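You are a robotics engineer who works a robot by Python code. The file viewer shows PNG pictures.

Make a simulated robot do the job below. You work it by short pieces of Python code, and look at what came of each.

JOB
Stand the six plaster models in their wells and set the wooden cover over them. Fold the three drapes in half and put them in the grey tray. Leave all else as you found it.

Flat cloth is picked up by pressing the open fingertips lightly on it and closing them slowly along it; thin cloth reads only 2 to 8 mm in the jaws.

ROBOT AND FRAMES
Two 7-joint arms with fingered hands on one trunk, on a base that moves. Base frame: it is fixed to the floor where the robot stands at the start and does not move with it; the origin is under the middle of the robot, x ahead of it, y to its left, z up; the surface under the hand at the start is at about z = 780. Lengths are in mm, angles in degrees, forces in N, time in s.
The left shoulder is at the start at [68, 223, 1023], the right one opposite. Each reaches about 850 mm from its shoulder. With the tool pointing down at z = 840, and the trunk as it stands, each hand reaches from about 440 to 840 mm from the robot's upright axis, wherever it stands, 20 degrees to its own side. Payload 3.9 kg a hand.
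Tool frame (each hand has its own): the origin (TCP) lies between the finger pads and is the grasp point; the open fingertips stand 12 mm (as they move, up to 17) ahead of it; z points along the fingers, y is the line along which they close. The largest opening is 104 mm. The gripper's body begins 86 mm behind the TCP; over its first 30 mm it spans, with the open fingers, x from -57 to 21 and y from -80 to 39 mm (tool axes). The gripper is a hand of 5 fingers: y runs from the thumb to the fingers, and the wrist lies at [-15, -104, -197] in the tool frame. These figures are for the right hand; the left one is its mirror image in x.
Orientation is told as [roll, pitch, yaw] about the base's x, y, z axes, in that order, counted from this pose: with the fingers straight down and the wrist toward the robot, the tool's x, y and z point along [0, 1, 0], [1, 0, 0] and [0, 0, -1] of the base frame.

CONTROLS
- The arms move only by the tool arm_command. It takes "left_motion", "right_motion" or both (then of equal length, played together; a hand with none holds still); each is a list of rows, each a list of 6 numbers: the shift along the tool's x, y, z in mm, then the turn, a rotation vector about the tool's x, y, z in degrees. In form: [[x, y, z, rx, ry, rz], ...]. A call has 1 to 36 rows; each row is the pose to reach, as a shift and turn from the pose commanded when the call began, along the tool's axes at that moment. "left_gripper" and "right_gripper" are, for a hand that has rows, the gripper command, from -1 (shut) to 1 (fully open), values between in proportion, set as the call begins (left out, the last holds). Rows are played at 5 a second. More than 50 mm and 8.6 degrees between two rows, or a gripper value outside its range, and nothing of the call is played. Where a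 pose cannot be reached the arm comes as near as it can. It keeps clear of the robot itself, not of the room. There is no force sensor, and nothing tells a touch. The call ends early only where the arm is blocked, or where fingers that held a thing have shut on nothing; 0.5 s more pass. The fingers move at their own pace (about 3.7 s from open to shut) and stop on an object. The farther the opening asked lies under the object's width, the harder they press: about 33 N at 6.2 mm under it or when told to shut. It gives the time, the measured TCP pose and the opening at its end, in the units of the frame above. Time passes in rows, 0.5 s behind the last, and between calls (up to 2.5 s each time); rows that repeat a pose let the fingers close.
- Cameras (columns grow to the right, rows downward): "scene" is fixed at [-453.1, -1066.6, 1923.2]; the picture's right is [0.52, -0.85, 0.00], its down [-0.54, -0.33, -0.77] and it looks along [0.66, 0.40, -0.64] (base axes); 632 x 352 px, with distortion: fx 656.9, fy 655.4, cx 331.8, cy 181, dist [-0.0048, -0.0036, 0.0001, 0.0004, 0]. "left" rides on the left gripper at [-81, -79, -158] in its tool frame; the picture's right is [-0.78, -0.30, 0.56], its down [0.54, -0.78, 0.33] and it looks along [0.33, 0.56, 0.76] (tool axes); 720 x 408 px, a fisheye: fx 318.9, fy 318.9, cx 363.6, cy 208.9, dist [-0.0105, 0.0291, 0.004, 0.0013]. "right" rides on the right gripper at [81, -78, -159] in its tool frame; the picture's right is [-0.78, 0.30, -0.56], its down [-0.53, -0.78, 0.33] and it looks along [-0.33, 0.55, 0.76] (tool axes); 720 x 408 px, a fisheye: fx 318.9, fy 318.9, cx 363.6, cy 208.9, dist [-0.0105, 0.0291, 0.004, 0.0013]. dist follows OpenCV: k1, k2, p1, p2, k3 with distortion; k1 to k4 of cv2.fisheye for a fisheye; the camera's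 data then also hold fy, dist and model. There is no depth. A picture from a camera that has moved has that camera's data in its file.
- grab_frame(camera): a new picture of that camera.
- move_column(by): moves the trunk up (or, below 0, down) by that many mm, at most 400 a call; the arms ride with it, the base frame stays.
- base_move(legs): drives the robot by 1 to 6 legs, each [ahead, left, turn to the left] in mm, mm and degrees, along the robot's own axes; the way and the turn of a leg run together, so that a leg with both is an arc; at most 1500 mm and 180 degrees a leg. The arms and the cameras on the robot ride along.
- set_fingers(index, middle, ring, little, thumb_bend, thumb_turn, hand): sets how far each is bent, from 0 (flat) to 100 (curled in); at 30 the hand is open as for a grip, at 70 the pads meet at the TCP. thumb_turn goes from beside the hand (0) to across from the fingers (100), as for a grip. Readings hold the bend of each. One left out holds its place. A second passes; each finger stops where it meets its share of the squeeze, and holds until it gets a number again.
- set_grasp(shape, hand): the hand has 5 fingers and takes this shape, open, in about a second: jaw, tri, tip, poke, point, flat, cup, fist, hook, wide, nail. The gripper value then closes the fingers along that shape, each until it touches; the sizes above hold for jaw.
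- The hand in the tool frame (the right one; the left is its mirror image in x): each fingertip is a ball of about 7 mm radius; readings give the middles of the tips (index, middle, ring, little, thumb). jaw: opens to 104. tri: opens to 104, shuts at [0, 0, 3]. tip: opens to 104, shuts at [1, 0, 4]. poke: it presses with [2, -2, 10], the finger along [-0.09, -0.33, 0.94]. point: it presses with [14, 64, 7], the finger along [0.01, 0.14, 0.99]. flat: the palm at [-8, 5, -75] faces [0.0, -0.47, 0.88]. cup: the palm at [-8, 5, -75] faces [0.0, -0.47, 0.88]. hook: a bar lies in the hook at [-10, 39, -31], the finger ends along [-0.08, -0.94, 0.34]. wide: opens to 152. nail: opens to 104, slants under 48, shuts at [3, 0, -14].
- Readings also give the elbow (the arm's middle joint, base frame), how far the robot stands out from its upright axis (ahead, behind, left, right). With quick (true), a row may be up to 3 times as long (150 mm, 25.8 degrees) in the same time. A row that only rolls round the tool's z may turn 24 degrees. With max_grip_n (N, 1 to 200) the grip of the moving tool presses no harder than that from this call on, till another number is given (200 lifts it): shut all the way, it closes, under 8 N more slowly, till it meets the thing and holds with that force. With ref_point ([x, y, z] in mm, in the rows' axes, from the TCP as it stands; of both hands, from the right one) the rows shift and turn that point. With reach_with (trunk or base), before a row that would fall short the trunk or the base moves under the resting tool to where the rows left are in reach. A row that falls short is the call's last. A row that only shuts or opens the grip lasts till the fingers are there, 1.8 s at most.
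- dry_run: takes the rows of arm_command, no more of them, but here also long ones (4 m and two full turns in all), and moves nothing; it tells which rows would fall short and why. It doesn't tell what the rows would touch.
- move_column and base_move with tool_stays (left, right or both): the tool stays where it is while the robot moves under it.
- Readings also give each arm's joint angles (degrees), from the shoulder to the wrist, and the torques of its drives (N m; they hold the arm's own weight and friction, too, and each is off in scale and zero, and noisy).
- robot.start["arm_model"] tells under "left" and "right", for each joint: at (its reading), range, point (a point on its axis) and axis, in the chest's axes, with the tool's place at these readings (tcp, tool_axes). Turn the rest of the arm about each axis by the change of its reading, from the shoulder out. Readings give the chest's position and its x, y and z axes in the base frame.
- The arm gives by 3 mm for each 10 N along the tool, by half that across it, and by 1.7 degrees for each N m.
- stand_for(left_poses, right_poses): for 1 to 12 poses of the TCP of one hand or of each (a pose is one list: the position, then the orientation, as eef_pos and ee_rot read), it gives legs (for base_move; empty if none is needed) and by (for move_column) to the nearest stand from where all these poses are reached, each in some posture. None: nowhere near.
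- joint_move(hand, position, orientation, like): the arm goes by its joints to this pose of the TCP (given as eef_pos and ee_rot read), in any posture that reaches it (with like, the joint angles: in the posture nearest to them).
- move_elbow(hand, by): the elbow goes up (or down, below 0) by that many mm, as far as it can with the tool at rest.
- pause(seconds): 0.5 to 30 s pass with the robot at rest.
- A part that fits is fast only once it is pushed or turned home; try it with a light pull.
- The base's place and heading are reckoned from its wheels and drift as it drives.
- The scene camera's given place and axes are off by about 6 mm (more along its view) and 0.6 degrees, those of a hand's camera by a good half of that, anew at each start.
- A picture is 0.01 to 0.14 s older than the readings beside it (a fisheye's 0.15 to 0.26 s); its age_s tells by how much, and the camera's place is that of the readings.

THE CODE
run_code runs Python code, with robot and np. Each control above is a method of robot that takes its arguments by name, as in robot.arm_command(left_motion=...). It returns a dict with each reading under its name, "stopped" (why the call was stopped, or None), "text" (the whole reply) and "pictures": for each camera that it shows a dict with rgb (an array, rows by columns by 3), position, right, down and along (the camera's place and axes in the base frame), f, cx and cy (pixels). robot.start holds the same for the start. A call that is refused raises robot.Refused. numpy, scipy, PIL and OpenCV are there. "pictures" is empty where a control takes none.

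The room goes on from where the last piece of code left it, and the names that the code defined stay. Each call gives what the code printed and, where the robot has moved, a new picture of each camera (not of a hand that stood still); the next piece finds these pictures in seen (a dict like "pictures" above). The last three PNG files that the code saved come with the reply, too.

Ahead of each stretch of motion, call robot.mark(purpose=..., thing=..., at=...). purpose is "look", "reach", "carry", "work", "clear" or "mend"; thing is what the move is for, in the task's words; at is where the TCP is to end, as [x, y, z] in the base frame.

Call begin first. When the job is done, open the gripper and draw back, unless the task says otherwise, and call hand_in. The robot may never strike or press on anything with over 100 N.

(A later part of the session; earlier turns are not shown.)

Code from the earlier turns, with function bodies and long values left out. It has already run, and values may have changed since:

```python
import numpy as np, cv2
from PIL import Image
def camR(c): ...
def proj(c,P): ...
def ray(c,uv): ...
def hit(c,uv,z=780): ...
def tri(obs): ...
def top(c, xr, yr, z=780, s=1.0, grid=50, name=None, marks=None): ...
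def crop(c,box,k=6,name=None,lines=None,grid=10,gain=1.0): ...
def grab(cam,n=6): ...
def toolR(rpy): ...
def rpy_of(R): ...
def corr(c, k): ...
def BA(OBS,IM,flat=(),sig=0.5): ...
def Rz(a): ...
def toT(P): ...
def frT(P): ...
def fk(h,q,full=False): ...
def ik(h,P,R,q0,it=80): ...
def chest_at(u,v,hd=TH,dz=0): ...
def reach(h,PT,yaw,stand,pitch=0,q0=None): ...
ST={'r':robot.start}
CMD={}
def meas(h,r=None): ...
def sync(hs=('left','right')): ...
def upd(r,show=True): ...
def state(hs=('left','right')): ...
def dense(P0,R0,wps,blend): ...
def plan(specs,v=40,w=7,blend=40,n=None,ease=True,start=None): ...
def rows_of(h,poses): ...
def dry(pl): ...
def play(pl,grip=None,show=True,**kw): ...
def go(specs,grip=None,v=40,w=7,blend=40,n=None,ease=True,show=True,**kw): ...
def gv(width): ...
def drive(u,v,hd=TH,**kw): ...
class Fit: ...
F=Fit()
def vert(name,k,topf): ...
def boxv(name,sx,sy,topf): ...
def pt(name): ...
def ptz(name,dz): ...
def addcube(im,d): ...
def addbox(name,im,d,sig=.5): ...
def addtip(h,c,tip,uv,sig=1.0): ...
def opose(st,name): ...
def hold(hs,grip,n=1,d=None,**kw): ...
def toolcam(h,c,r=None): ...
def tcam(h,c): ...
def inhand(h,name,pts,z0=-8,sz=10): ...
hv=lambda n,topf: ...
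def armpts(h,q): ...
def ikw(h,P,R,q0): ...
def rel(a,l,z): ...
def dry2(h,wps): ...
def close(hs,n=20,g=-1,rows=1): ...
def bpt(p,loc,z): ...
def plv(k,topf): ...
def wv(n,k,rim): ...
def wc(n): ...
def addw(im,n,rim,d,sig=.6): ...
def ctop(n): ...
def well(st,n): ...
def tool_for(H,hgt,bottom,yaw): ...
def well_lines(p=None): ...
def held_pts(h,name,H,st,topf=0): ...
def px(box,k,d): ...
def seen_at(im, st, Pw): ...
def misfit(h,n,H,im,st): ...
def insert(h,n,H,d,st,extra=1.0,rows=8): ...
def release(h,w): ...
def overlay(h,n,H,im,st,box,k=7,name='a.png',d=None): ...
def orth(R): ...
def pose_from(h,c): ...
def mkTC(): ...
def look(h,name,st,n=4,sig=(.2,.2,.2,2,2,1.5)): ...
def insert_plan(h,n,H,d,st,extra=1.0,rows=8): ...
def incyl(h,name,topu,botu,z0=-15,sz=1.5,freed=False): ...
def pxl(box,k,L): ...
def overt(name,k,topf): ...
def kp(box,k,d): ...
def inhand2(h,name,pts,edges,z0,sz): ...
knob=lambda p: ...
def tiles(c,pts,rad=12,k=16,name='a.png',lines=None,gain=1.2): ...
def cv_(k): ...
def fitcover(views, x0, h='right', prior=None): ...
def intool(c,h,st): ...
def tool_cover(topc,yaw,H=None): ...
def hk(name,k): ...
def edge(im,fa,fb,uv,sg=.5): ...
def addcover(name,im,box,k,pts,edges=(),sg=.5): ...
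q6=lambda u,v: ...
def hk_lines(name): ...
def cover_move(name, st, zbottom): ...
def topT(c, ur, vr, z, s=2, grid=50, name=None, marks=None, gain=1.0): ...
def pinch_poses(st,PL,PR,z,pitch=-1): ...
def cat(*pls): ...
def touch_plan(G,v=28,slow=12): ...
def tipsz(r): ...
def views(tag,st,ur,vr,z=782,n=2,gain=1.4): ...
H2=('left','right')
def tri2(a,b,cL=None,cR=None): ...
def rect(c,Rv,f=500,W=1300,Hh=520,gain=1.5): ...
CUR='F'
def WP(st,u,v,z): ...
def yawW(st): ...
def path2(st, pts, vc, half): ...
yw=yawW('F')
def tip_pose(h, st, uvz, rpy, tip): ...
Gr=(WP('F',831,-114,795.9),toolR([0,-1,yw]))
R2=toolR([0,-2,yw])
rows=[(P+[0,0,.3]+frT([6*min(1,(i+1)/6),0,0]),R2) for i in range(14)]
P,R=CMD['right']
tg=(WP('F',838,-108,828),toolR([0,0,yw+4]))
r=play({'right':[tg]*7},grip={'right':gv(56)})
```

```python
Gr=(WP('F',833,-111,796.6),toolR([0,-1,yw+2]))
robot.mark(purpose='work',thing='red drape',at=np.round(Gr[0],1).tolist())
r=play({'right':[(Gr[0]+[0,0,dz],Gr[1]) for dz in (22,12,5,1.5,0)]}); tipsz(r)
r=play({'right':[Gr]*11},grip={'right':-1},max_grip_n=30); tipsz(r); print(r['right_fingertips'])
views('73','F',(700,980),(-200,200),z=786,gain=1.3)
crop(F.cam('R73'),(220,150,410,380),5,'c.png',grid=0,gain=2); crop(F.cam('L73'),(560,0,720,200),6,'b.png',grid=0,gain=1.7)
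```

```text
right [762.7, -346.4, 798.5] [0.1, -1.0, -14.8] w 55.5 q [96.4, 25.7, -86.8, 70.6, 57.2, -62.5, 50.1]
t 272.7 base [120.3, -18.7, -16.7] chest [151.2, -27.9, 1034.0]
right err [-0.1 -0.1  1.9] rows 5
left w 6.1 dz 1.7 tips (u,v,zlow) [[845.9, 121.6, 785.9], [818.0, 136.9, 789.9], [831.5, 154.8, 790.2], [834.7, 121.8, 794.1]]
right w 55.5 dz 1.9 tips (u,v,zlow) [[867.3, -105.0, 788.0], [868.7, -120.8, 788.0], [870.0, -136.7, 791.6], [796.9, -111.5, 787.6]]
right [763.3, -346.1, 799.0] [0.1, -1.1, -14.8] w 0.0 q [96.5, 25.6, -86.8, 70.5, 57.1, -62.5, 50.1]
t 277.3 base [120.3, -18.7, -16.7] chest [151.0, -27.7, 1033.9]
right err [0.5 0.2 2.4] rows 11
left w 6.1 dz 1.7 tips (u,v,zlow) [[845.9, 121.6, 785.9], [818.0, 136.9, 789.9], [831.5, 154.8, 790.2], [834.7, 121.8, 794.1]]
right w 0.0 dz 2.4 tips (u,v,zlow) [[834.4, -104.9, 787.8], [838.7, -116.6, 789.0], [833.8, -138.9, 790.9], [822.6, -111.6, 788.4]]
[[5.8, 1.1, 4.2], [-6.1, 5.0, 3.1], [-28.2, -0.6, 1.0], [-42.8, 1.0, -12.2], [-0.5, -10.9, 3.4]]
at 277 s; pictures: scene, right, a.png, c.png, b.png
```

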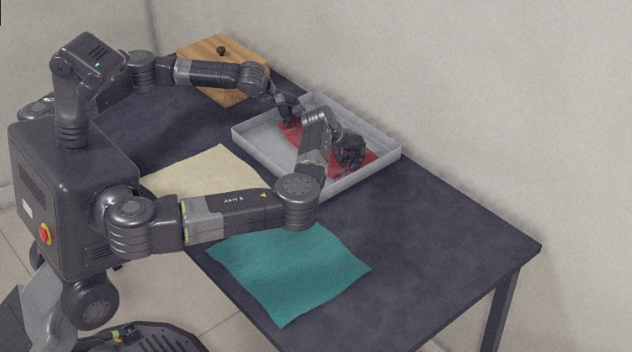

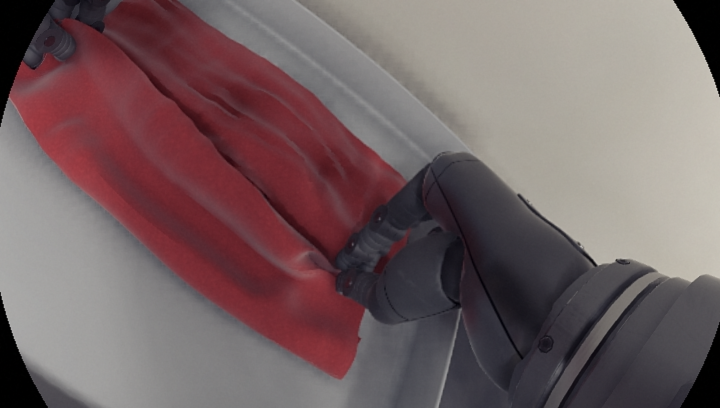

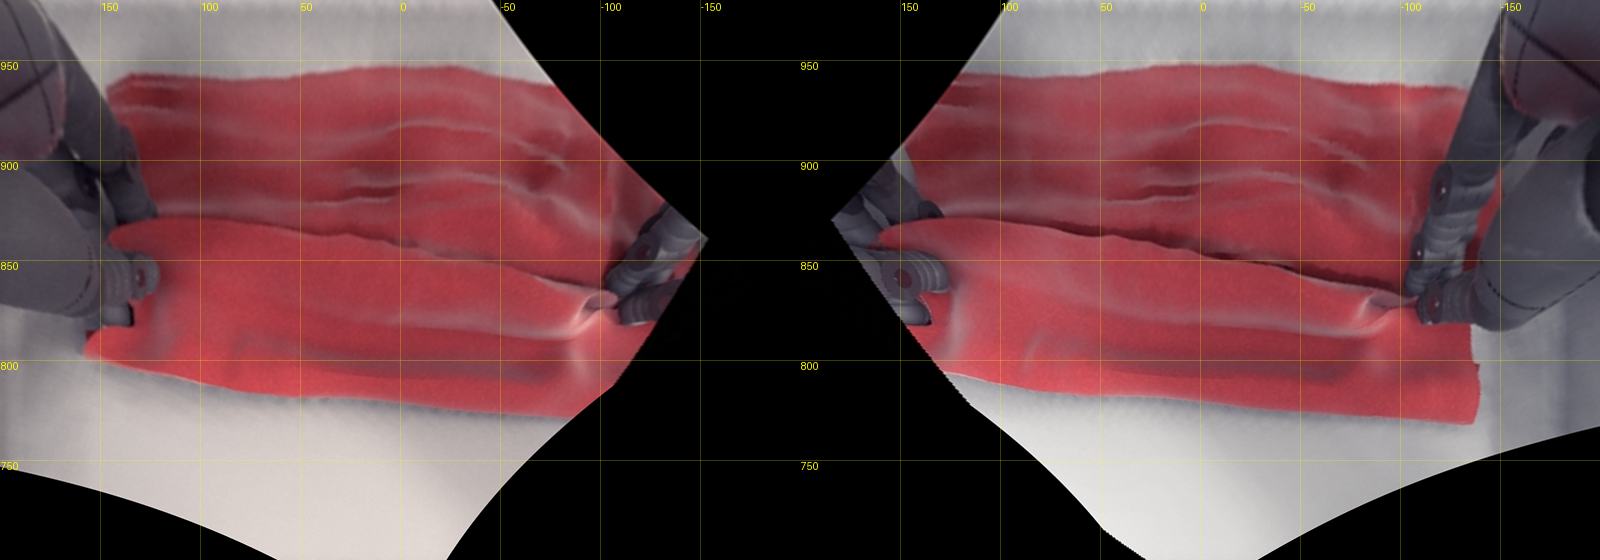

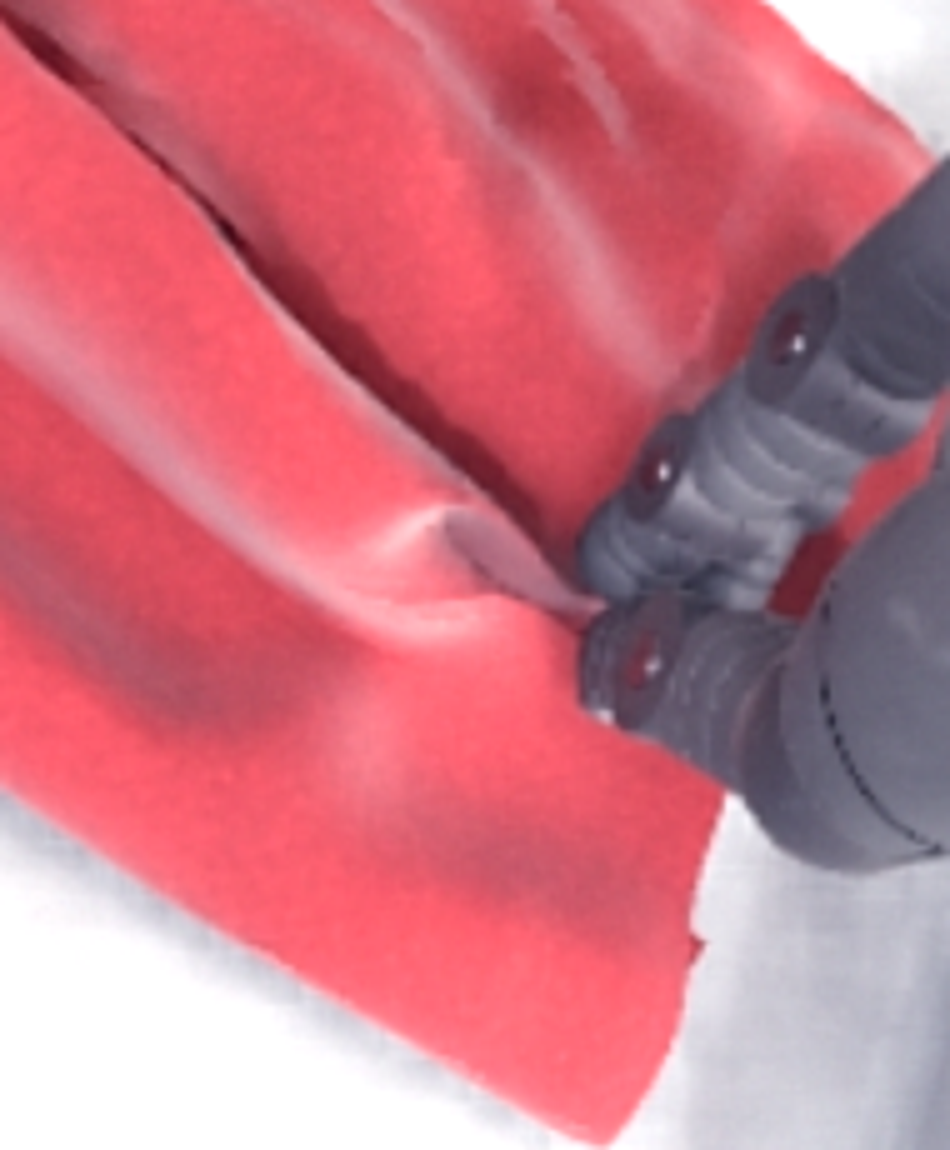

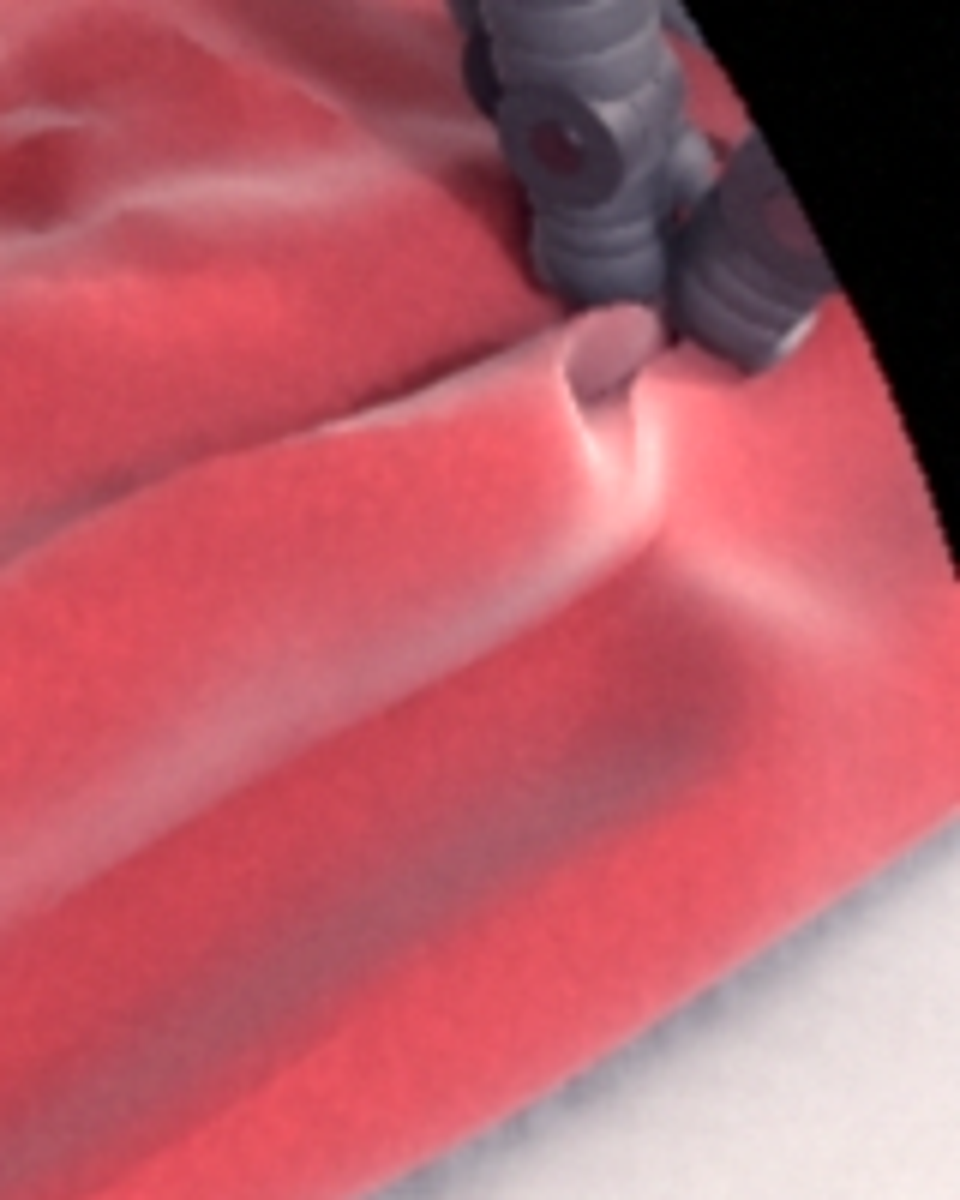

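```python
robot.mark(purpose='work',thing='red drape',at=np.round(CMD['right'][0]+[0,0,45],1).tolist())
r=go({h:[(CMD[h][0]+[0,0,45],CMD[h][1])] for h in H2},v=7); tipsz(r); print([r[h+'_fingertips'] for h in H2])
views('74','F',(700,980),(-200,200),z=786,gain=1.3)
S74=grab('scene',3); crop(S74,(200,70,410,215),6,'b.png',grid=0,gain=1.2)
```

```text
left [816.5, -113.5, 842.5] [0.0, 1.1, -16.5] w 6.1 q [100.7, 24.0, -85.2, 73.0, 59.8, -70.8, 53.0]
right [762.3, -346.4, 842.3] [0.1, -1.0, -14.8] w 0.0 q [100.9, 25.9, -86.2, 71.3, 60.7, -66.0, 48.6]
t 279.6 base [120.3, -18.7, -16.7] chest [151.7, -28.1, 1033.7]
left err [-0.3  0.5  1.5] rows 9
right err [-0.5 -0.1  0.7] rows 9
left w 6.1 dz 1.5 tips (u,v,zlow) [[845.7, 121.5, 830.7], [817.9, 136.8, 834.7], [831.3, 154.6, 834.9], [834.5, 121.6, 838.9]]
right w 0.0 dz 0.7 tips (u,v,zlow) [[833.5, -105.4, 831.1], [837.8, -117.2, 832.3], [832.9, -139.5, 834.2], [822.8, -112.1, 832.0]]
[[[-6.0, 28.2, 4.3], [9.4, 0.3, 0.8], [27.2, 13.8, 0.3], [41.7, 16.5, -12.2], [-5.8, 16.8, -3.7]], [[5.8, 1.1, 4.2], [-6.1, 5.0, 3.1], [-28.2, -0.6, 1.0], [-42.8, 1.0, -12.2], [-0.5, -9.8, 3.1]]]
at 280 s; pictures: scene, right, left, a.png, b.png
```

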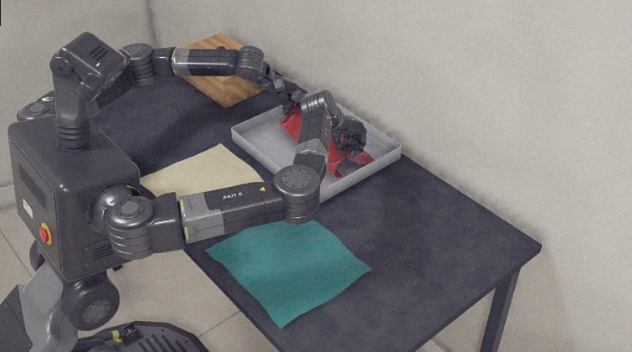

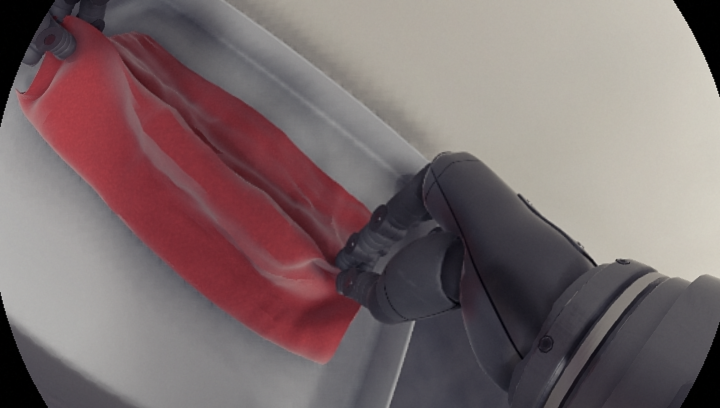

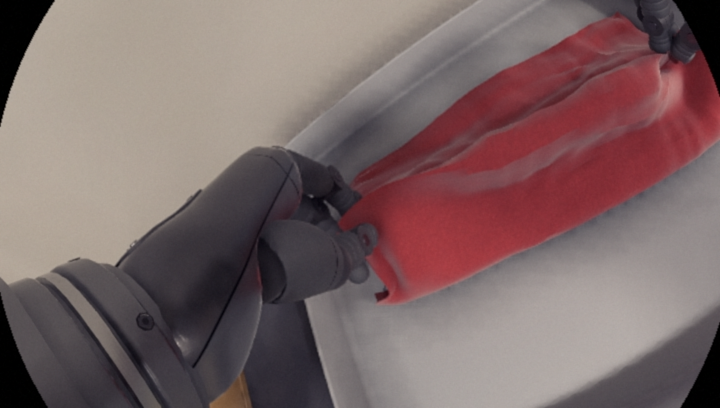

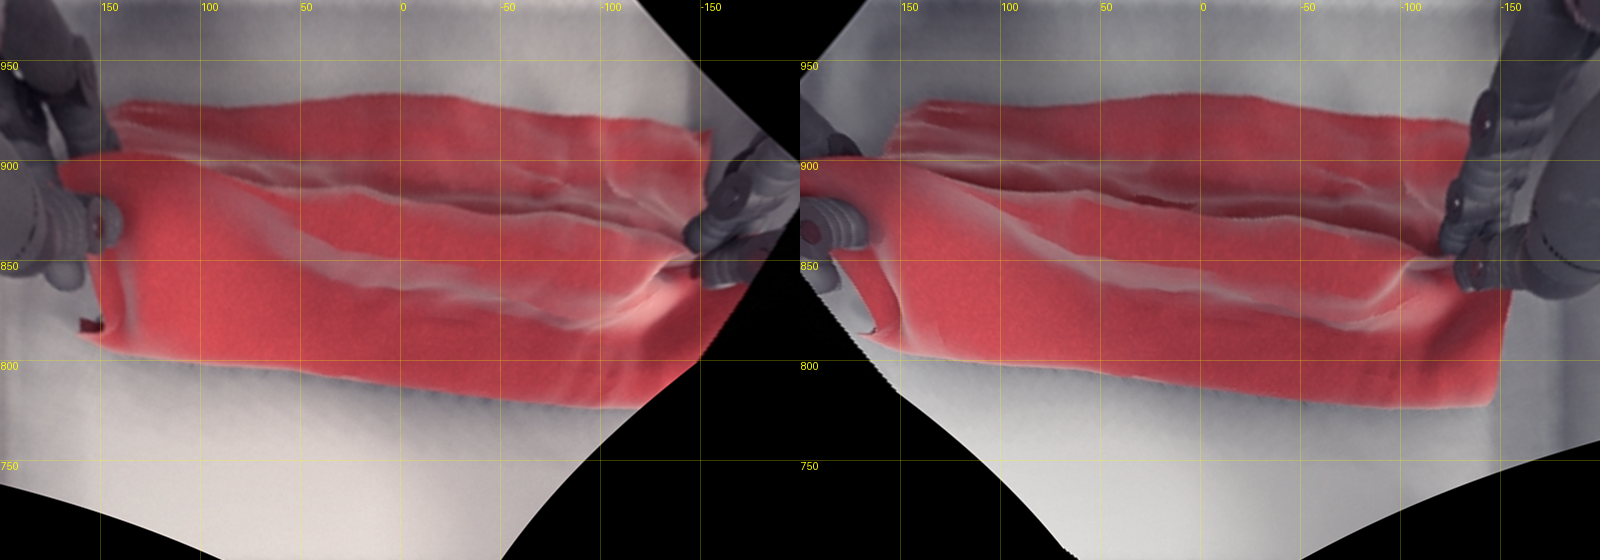

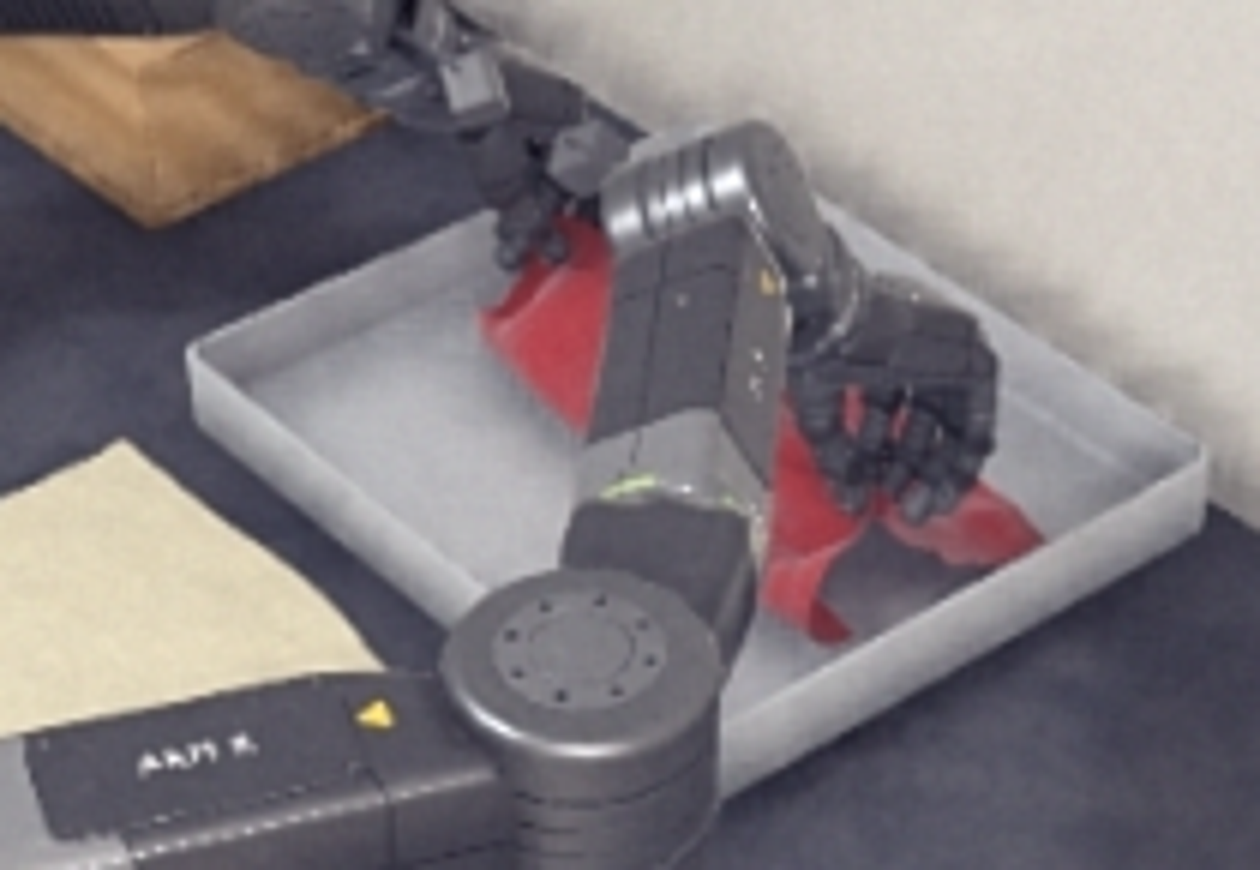

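```python
import inspect
cs=grab('scene',4); cl=grab('left',2); cr=grab('right',2)
W=Image.new('RGB',(1440,408)); W.paste(Image.fromarray(cl['rgb']),(0,0)); W.paste(Image.fromarray(cr['rgb']),(720,0)); W.save('a.png')
Image.fromarray(cs['rgb']).resize((1264,704),Image.BICUBIC).save('b.png')
print({k:v for k,v in cl['r'].items() if k!='text'})
```

```text
{'stopped': None, 'taken': ''}
at 280 s; pictures: a.png, b.png
```

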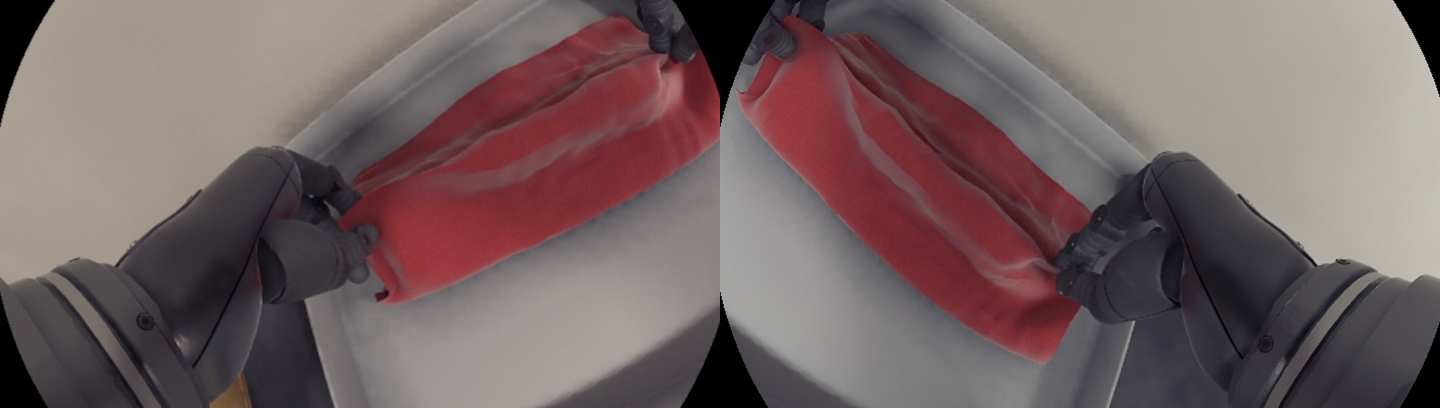

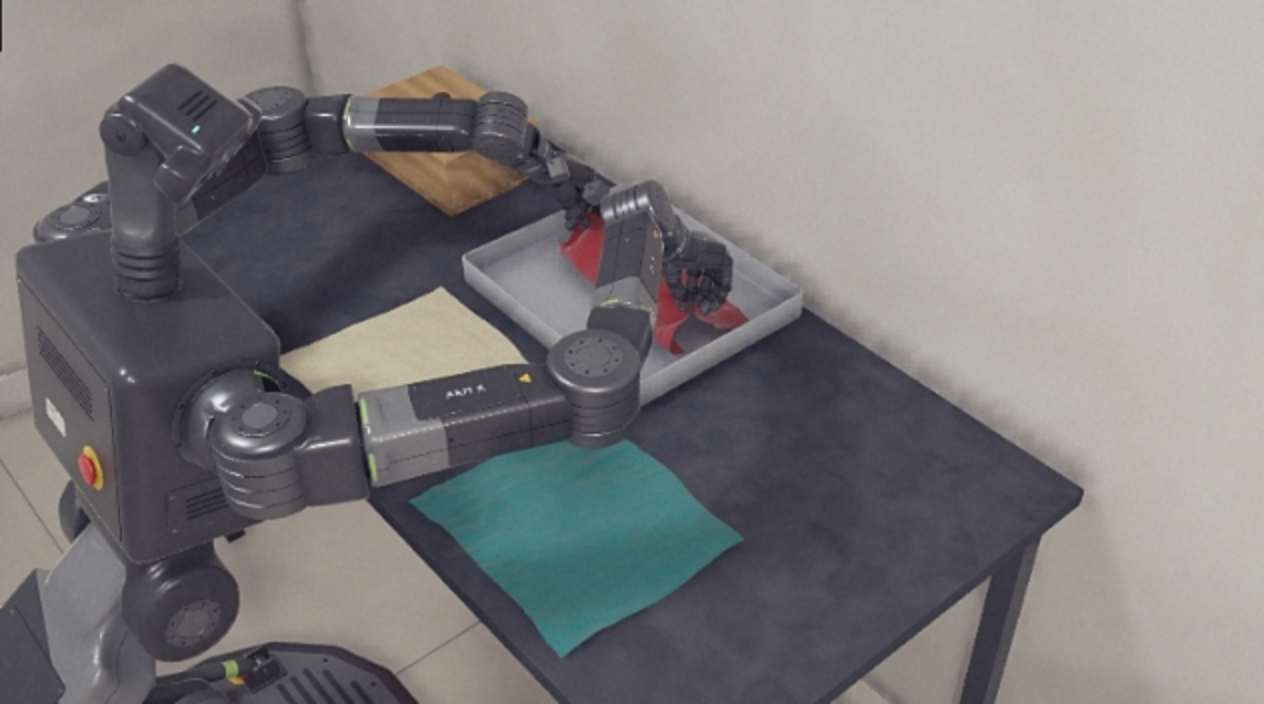

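```python
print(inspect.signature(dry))
def Tof(h):
    P,R=CMD[h]; 
    return toT(F.w_of(CUR,P)), rpy_of(R)
for h in H2: print(h,Tof(h))
print({k:v for k,v in ST['r'].items() if k not in('text','pictures')})
```

```text
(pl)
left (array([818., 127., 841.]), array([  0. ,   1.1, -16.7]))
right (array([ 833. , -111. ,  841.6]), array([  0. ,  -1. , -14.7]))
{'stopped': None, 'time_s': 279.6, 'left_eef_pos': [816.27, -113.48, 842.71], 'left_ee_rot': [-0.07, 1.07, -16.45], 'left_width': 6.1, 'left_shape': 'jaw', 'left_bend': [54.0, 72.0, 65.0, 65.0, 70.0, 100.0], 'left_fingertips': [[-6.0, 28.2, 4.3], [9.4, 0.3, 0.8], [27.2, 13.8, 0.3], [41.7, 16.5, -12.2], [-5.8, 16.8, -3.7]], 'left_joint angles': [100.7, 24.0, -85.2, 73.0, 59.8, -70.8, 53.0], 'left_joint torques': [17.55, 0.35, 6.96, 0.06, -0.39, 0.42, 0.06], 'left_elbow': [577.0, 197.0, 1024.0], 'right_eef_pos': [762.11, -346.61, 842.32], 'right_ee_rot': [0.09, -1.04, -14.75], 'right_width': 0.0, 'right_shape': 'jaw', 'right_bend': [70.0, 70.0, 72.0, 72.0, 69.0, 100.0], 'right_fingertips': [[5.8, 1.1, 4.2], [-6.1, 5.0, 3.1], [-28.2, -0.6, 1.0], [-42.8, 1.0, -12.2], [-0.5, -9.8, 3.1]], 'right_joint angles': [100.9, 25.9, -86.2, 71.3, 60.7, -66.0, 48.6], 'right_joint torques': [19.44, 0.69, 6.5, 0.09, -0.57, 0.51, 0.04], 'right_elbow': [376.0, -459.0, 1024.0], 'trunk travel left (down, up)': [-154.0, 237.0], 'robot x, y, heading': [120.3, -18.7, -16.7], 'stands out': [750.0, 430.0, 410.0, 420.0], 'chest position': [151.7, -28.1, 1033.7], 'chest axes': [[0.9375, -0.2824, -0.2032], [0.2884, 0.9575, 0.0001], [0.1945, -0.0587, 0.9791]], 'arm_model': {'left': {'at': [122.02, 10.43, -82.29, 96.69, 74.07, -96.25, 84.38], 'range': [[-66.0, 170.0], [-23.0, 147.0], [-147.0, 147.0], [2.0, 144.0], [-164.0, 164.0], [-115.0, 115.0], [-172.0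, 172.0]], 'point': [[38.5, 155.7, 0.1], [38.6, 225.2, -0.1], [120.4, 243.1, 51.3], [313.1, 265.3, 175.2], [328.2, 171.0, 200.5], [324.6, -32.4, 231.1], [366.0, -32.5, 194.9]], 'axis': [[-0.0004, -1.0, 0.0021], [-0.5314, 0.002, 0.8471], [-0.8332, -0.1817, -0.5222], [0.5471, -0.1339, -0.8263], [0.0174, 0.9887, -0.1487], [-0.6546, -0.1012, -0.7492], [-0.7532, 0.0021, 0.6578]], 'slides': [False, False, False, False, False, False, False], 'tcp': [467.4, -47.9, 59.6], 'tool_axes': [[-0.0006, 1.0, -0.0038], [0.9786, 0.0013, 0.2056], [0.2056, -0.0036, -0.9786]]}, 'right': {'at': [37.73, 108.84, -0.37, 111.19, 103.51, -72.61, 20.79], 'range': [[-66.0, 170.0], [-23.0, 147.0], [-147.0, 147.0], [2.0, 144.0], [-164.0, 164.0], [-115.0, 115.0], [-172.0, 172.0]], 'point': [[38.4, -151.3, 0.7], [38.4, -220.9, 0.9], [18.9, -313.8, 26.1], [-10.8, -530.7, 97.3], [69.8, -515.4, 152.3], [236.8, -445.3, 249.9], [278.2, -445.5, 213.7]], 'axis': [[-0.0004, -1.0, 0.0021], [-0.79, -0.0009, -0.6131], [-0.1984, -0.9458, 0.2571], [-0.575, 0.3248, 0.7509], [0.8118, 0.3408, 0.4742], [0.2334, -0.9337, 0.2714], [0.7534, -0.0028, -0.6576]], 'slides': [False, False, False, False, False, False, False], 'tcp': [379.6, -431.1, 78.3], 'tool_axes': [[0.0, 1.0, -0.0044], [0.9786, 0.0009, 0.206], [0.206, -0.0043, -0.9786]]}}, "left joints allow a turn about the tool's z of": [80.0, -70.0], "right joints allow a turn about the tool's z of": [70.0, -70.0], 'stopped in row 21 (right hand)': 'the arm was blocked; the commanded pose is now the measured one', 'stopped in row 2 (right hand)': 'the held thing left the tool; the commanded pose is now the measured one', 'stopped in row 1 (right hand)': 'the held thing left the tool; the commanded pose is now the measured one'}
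at 280 s; pictures: none, as the robot has not moved
```

```python
yw=yawW('F')
pl=plan({'left':[(WP('F',812,128,880),[0,2,yw]),(WP('F',745,130,940),[0,4,yw])],
         'right':[(WP('F',830,-112,885),[0,1,yw+1]),(WP('F',772,-113,952),[0,4,yw])]},v=18,blend=30)
print(len(pl['left'])); dry(pl)
robot.mark(purpose='work',thing='red drape',at=pl['right'][-1][0].round().tolist())
r=play(pl)
cs=grab('scene',4); cl=grab('left',2); cr=grab('right',2)
def both(name='a.png'):
    global cl,cr
    cl=grab('left',2); cr=grab('right',2)
    W=Image.new('RGB',(1440,408)); W.paste(Image.fromarray(cl['rgb']),(0,0)); W.paste(Image.fromarray(cr['rgb']),(720,0)); W.save(name)
both()
crop(cs,(220,60,420,220),6,'b.png',grid=0,gain=1.3)
```

```text
10
left [747.1, -90.3, 941.4] [0.0, 3.9, -16.6] w 6.1 q [109.8, 29.6, -80.4, 87.4, 68.5, -86.0, 56.8]
right [703.4, -330.9, 952.6] [0.0, 4.2, -16.7] w 0.0 q [111.6, 28.9, -81.8, 79.4, 70.9, -83.3, 50.1]
t 282.0 base [120.3, -18.7, -16.7] chest [151.2, -27.8, 1033.9]
left err [-0.6 -0.2  1.4] rows 10
right err [-0.4 -0.2  0.6] rows 10
at 283 s; pictures: scene, right, left, a.png, b.png
```

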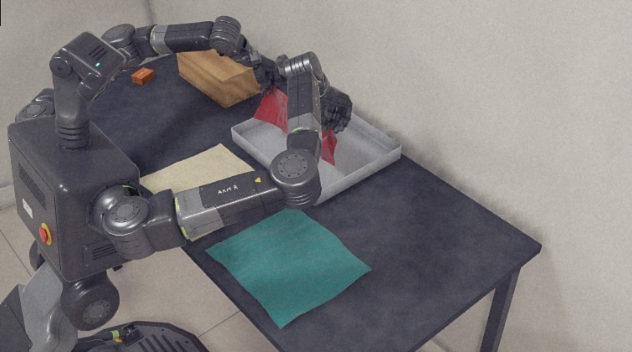

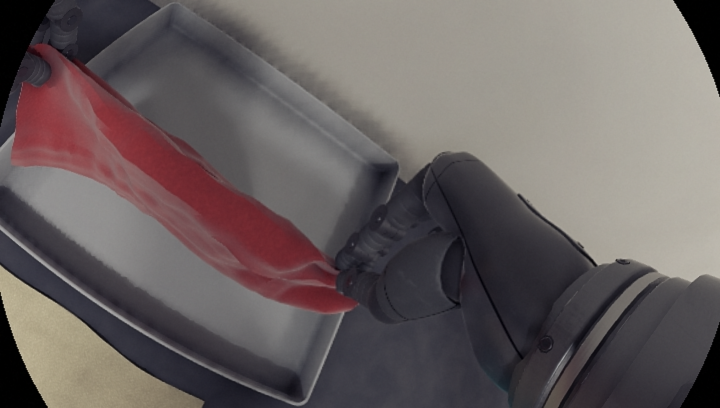

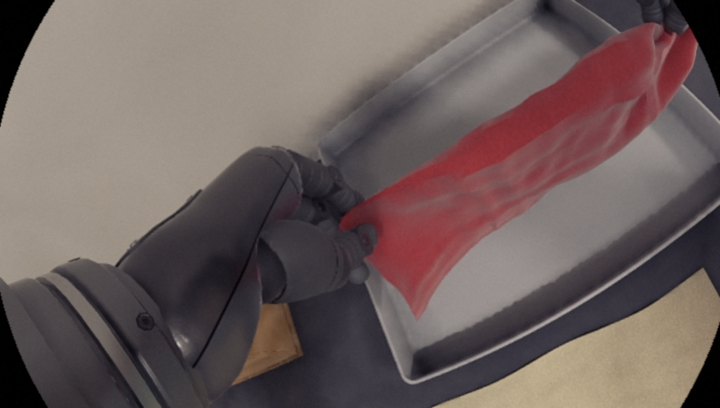

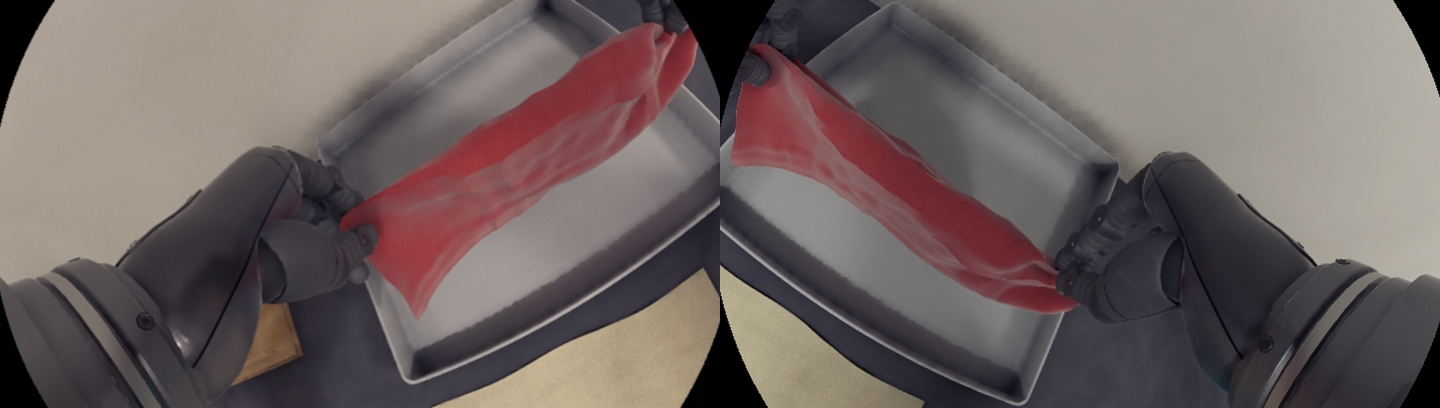

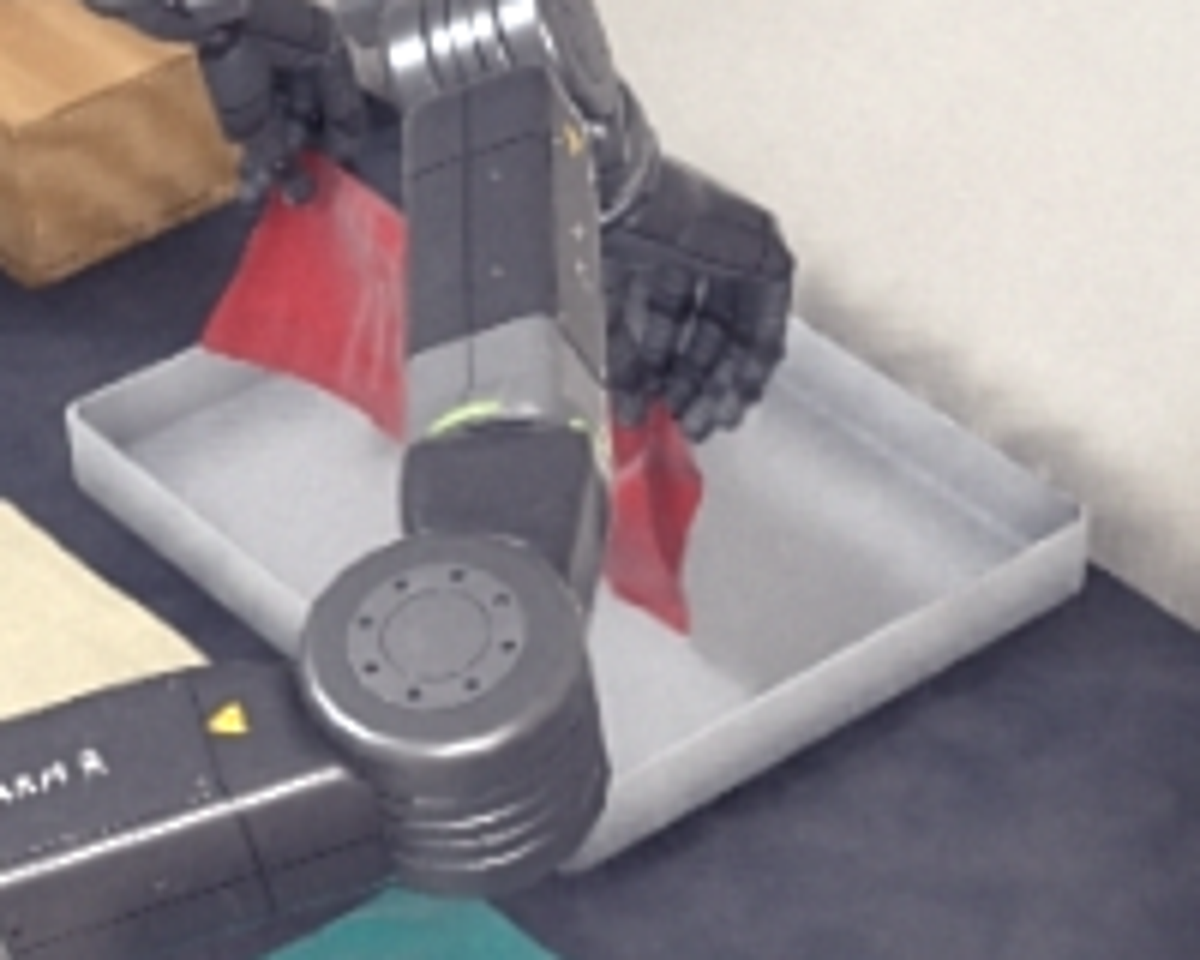

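```python
look('left','Lh1','F',3); look('right','Rh1','F',3)
cL=F.cam('Lh1'); cR=F.cam('Rh1')
crop(cL,(320,0,720,340),3,'a.png',grid=20,gain=1.4); crop(cR,(0,20,400,340),3,'b.png',grid=20,gain=1.4)
```

```text
at 283 s; pictures: a.png, b.png
```

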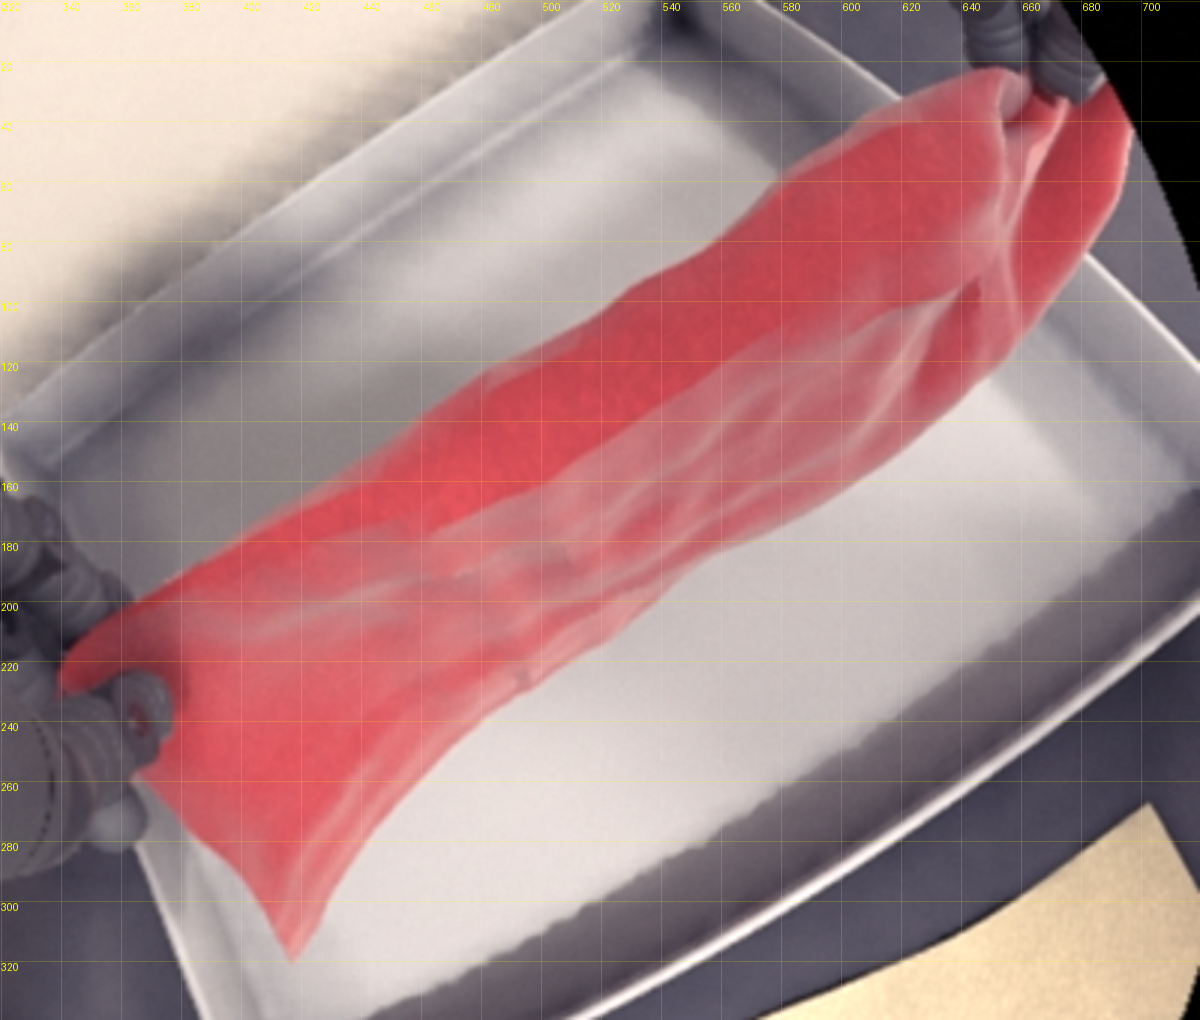

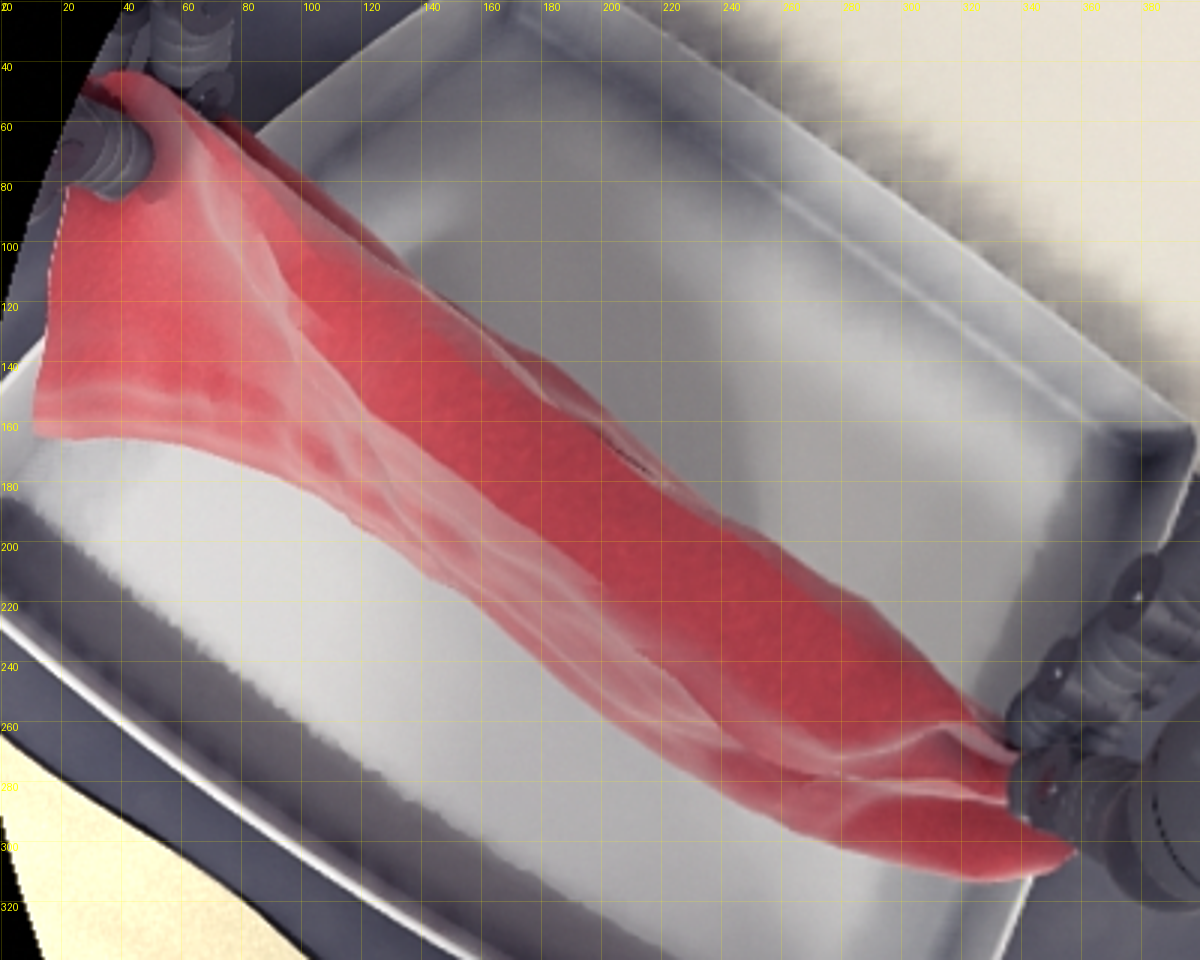

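```python
print('NL',tri2((417,319),(11.5,164.5),cL,cR))
F.add_im('Sh1','scene',cs,'F'); cS=F.cam('Sh1')
print('NL scene',tri2((417,319),(253.4,117.1),cL,cS))
# scene point of right corner with rays
d=ray(cS,(334.2,165.1))[0]; 
for v in (-100,-120,-140,-160):
    o=toT(cS['position']); dd=toT(d); t=(v-o[1])/dd[1]; X=o+t*dd; print(X, proj(cL,frT(X)[None]), proj(cR,frT(X)[None]))
for nm,uv in (('pinch',(329.5,127)),('far bulge',(337,140.5)),('near',(321,156))):
    d=ray(cS,uv)[0]
    for v in (-115,-135):
        o=toT(cS['position']); dd=toT(d); t=(v-o[1])/dd[1]; X=o+t*dd; print(nm,X)
crop(cs,(300,100,370,180),12,'a.png',grid=10,gain=1.5)
```

```text
NL (array([714.6, 144.7, 866.4]), 0.8)
NL scene (array([715.8, 146.7, 861.6]), 0.3)
[ 803.7 -100.   792.5] [[598.5 116.8]] [[279.7 252.1]]
[ 786.2 -120.   813.9] [[626.  107.4]] [[295.3 273.4]]
[ 768.6 -140.   835.4] [[656.9  97. ]] [[313.1 297.1]]
[ 751.  -160.   856.9] [[691.6  85.2]] [[333.5 323. ]]
pinch [ 773.5 -115.   942.7]
pinch [ 756.3 -135.   961.6]
far bulge [ 799.7 -115.   887. ]
far bulge [ 781.9 -135.   907. ]
near [ 744.5 -115.   863.3]
near [ 727.8 -135.   883.7]
at 283 s; pictures: a.png
```

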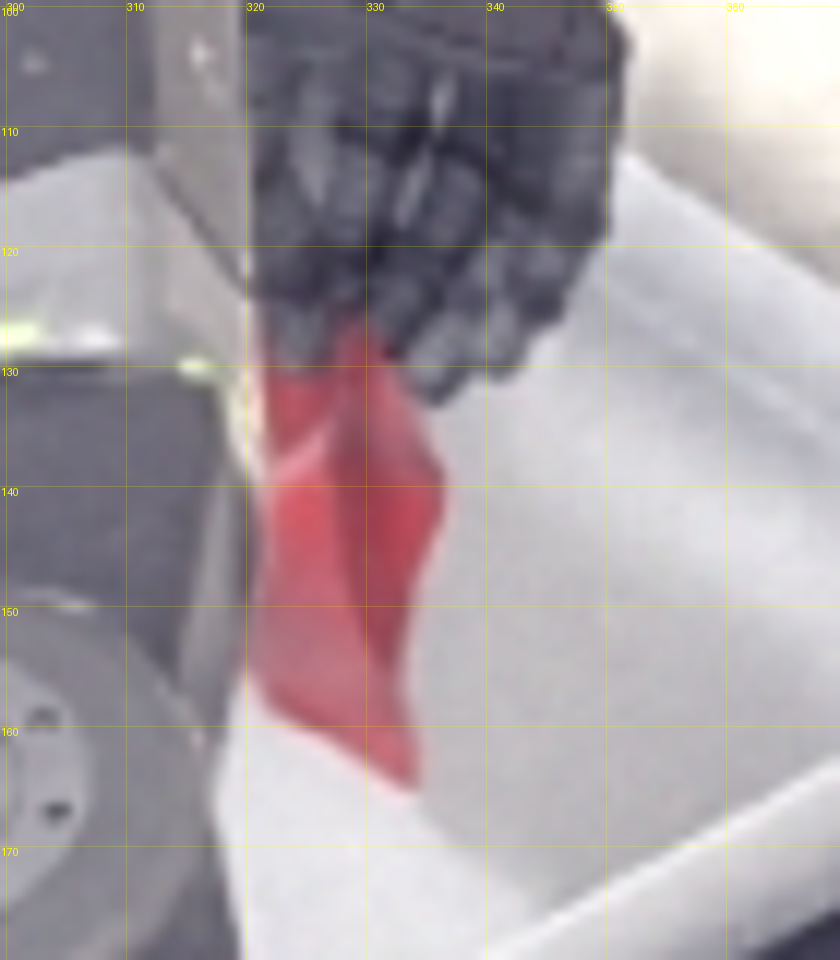

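```python
def lay_specs(st,pts,vL,vR,dL):
    # pts: (u,z,pitch) of the right TCP; dL: list of (du,dz) for the left
    y=yawW(st)
    return {'left':[(WP(st,u+d[0],vL,z+d[1]),[0,p,y]) for (u,z,p),d in zip(pts,dL)],
            'right':[(WP(st,u,vR,z),[0,p,y]) for u,z,p in pts]}
pts=[(680,956,-4),(622,945,-10),(622,915,-10),(680,895,-5),(722,862,0),(765,832,3),(800,813,4),(850,804,2),(912,801,-2)]
dL=[(-27,-12),(-27,-12),(-27,-12),(-29,-10),(-32,-6),(-35,-2),(-38,0),(-42,0),(-42,0)]
pl=plan(lay_specs('F',pts,132,-114,dL),v=24,blend=30)
print(len(pl['left'])); dry(pl)
```

```text
23
at 283 s; pictures: scene
```

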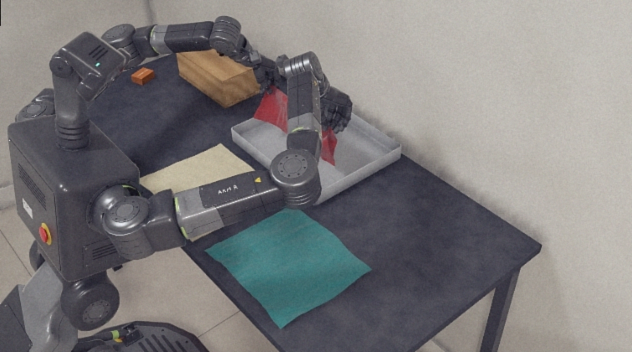

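```python
print(dry(pl))
```

```text
every row is in reach
left fingertips at the last pose, as now bent (base frame): [[894.0, -138.0, 800.0], [871.0, -115.0, 802.0], [889.0, -101.0, 803.0], [894.0, -88.0, 815.0], [882.0, -134.0, 807.0]]
right fingertips at the last pose, as now bent (base frame): [[840.0, -367.0, 797.0], [840.0, -379.0, 798.0], [828.0, -399.0, 800.0], [827.0, -414.0, 813.0], [828.0, -369.0, 798.0]]
at 283 s; pictures: scene
```

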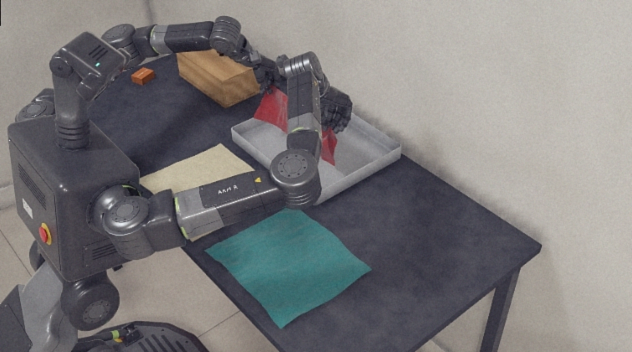

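```python
us=[toT(F.w_of('F',p[0]))[0] for p in pl['right']]; print(np.round(us))
k=next(i for i in range(8,len(us)) if us[i]>735)+1
p1={h:pl[h][:k] for h in H2}; p2={h:pl[h][k:] for h in H2}
robot.mark(purpose='work',thing='red drape',at=pl['right'][-1][0].round().tolist())
r=play(p1)
views('k1','F',(600,900),(-190,200),z=830)
```

```text
[761. 738. 715. 693. 670. 647. 627. 625. 644. 665. 686. 704. 722. 741. 760. 779. 800. 822. 844. 867. 889. 905. 912.]
left [708.7, -77.1, 847.2] [0.0, 1.2, -16.7] w 6.1 q [102.0, 36.2, -86.6, 104.0, 57.8, -80.1, 69.8]
right [672.7, -322.5, 848.9] [-0.1, 1.4, -16.7] w 0.0 q [102.5, 35.7, -87.0, 95.8, 59.6, -76.0, 63.0]
t 285.9 base [120.4, -18.7, -16.7] chest [151.2, -27.9, 1033.9]
left err [-1.3 -0.4  0.9] rows 14
right err [-0.8  0.1 -0.1] rows 14
at 286 s; pictures: scene, right, left, a.png
```

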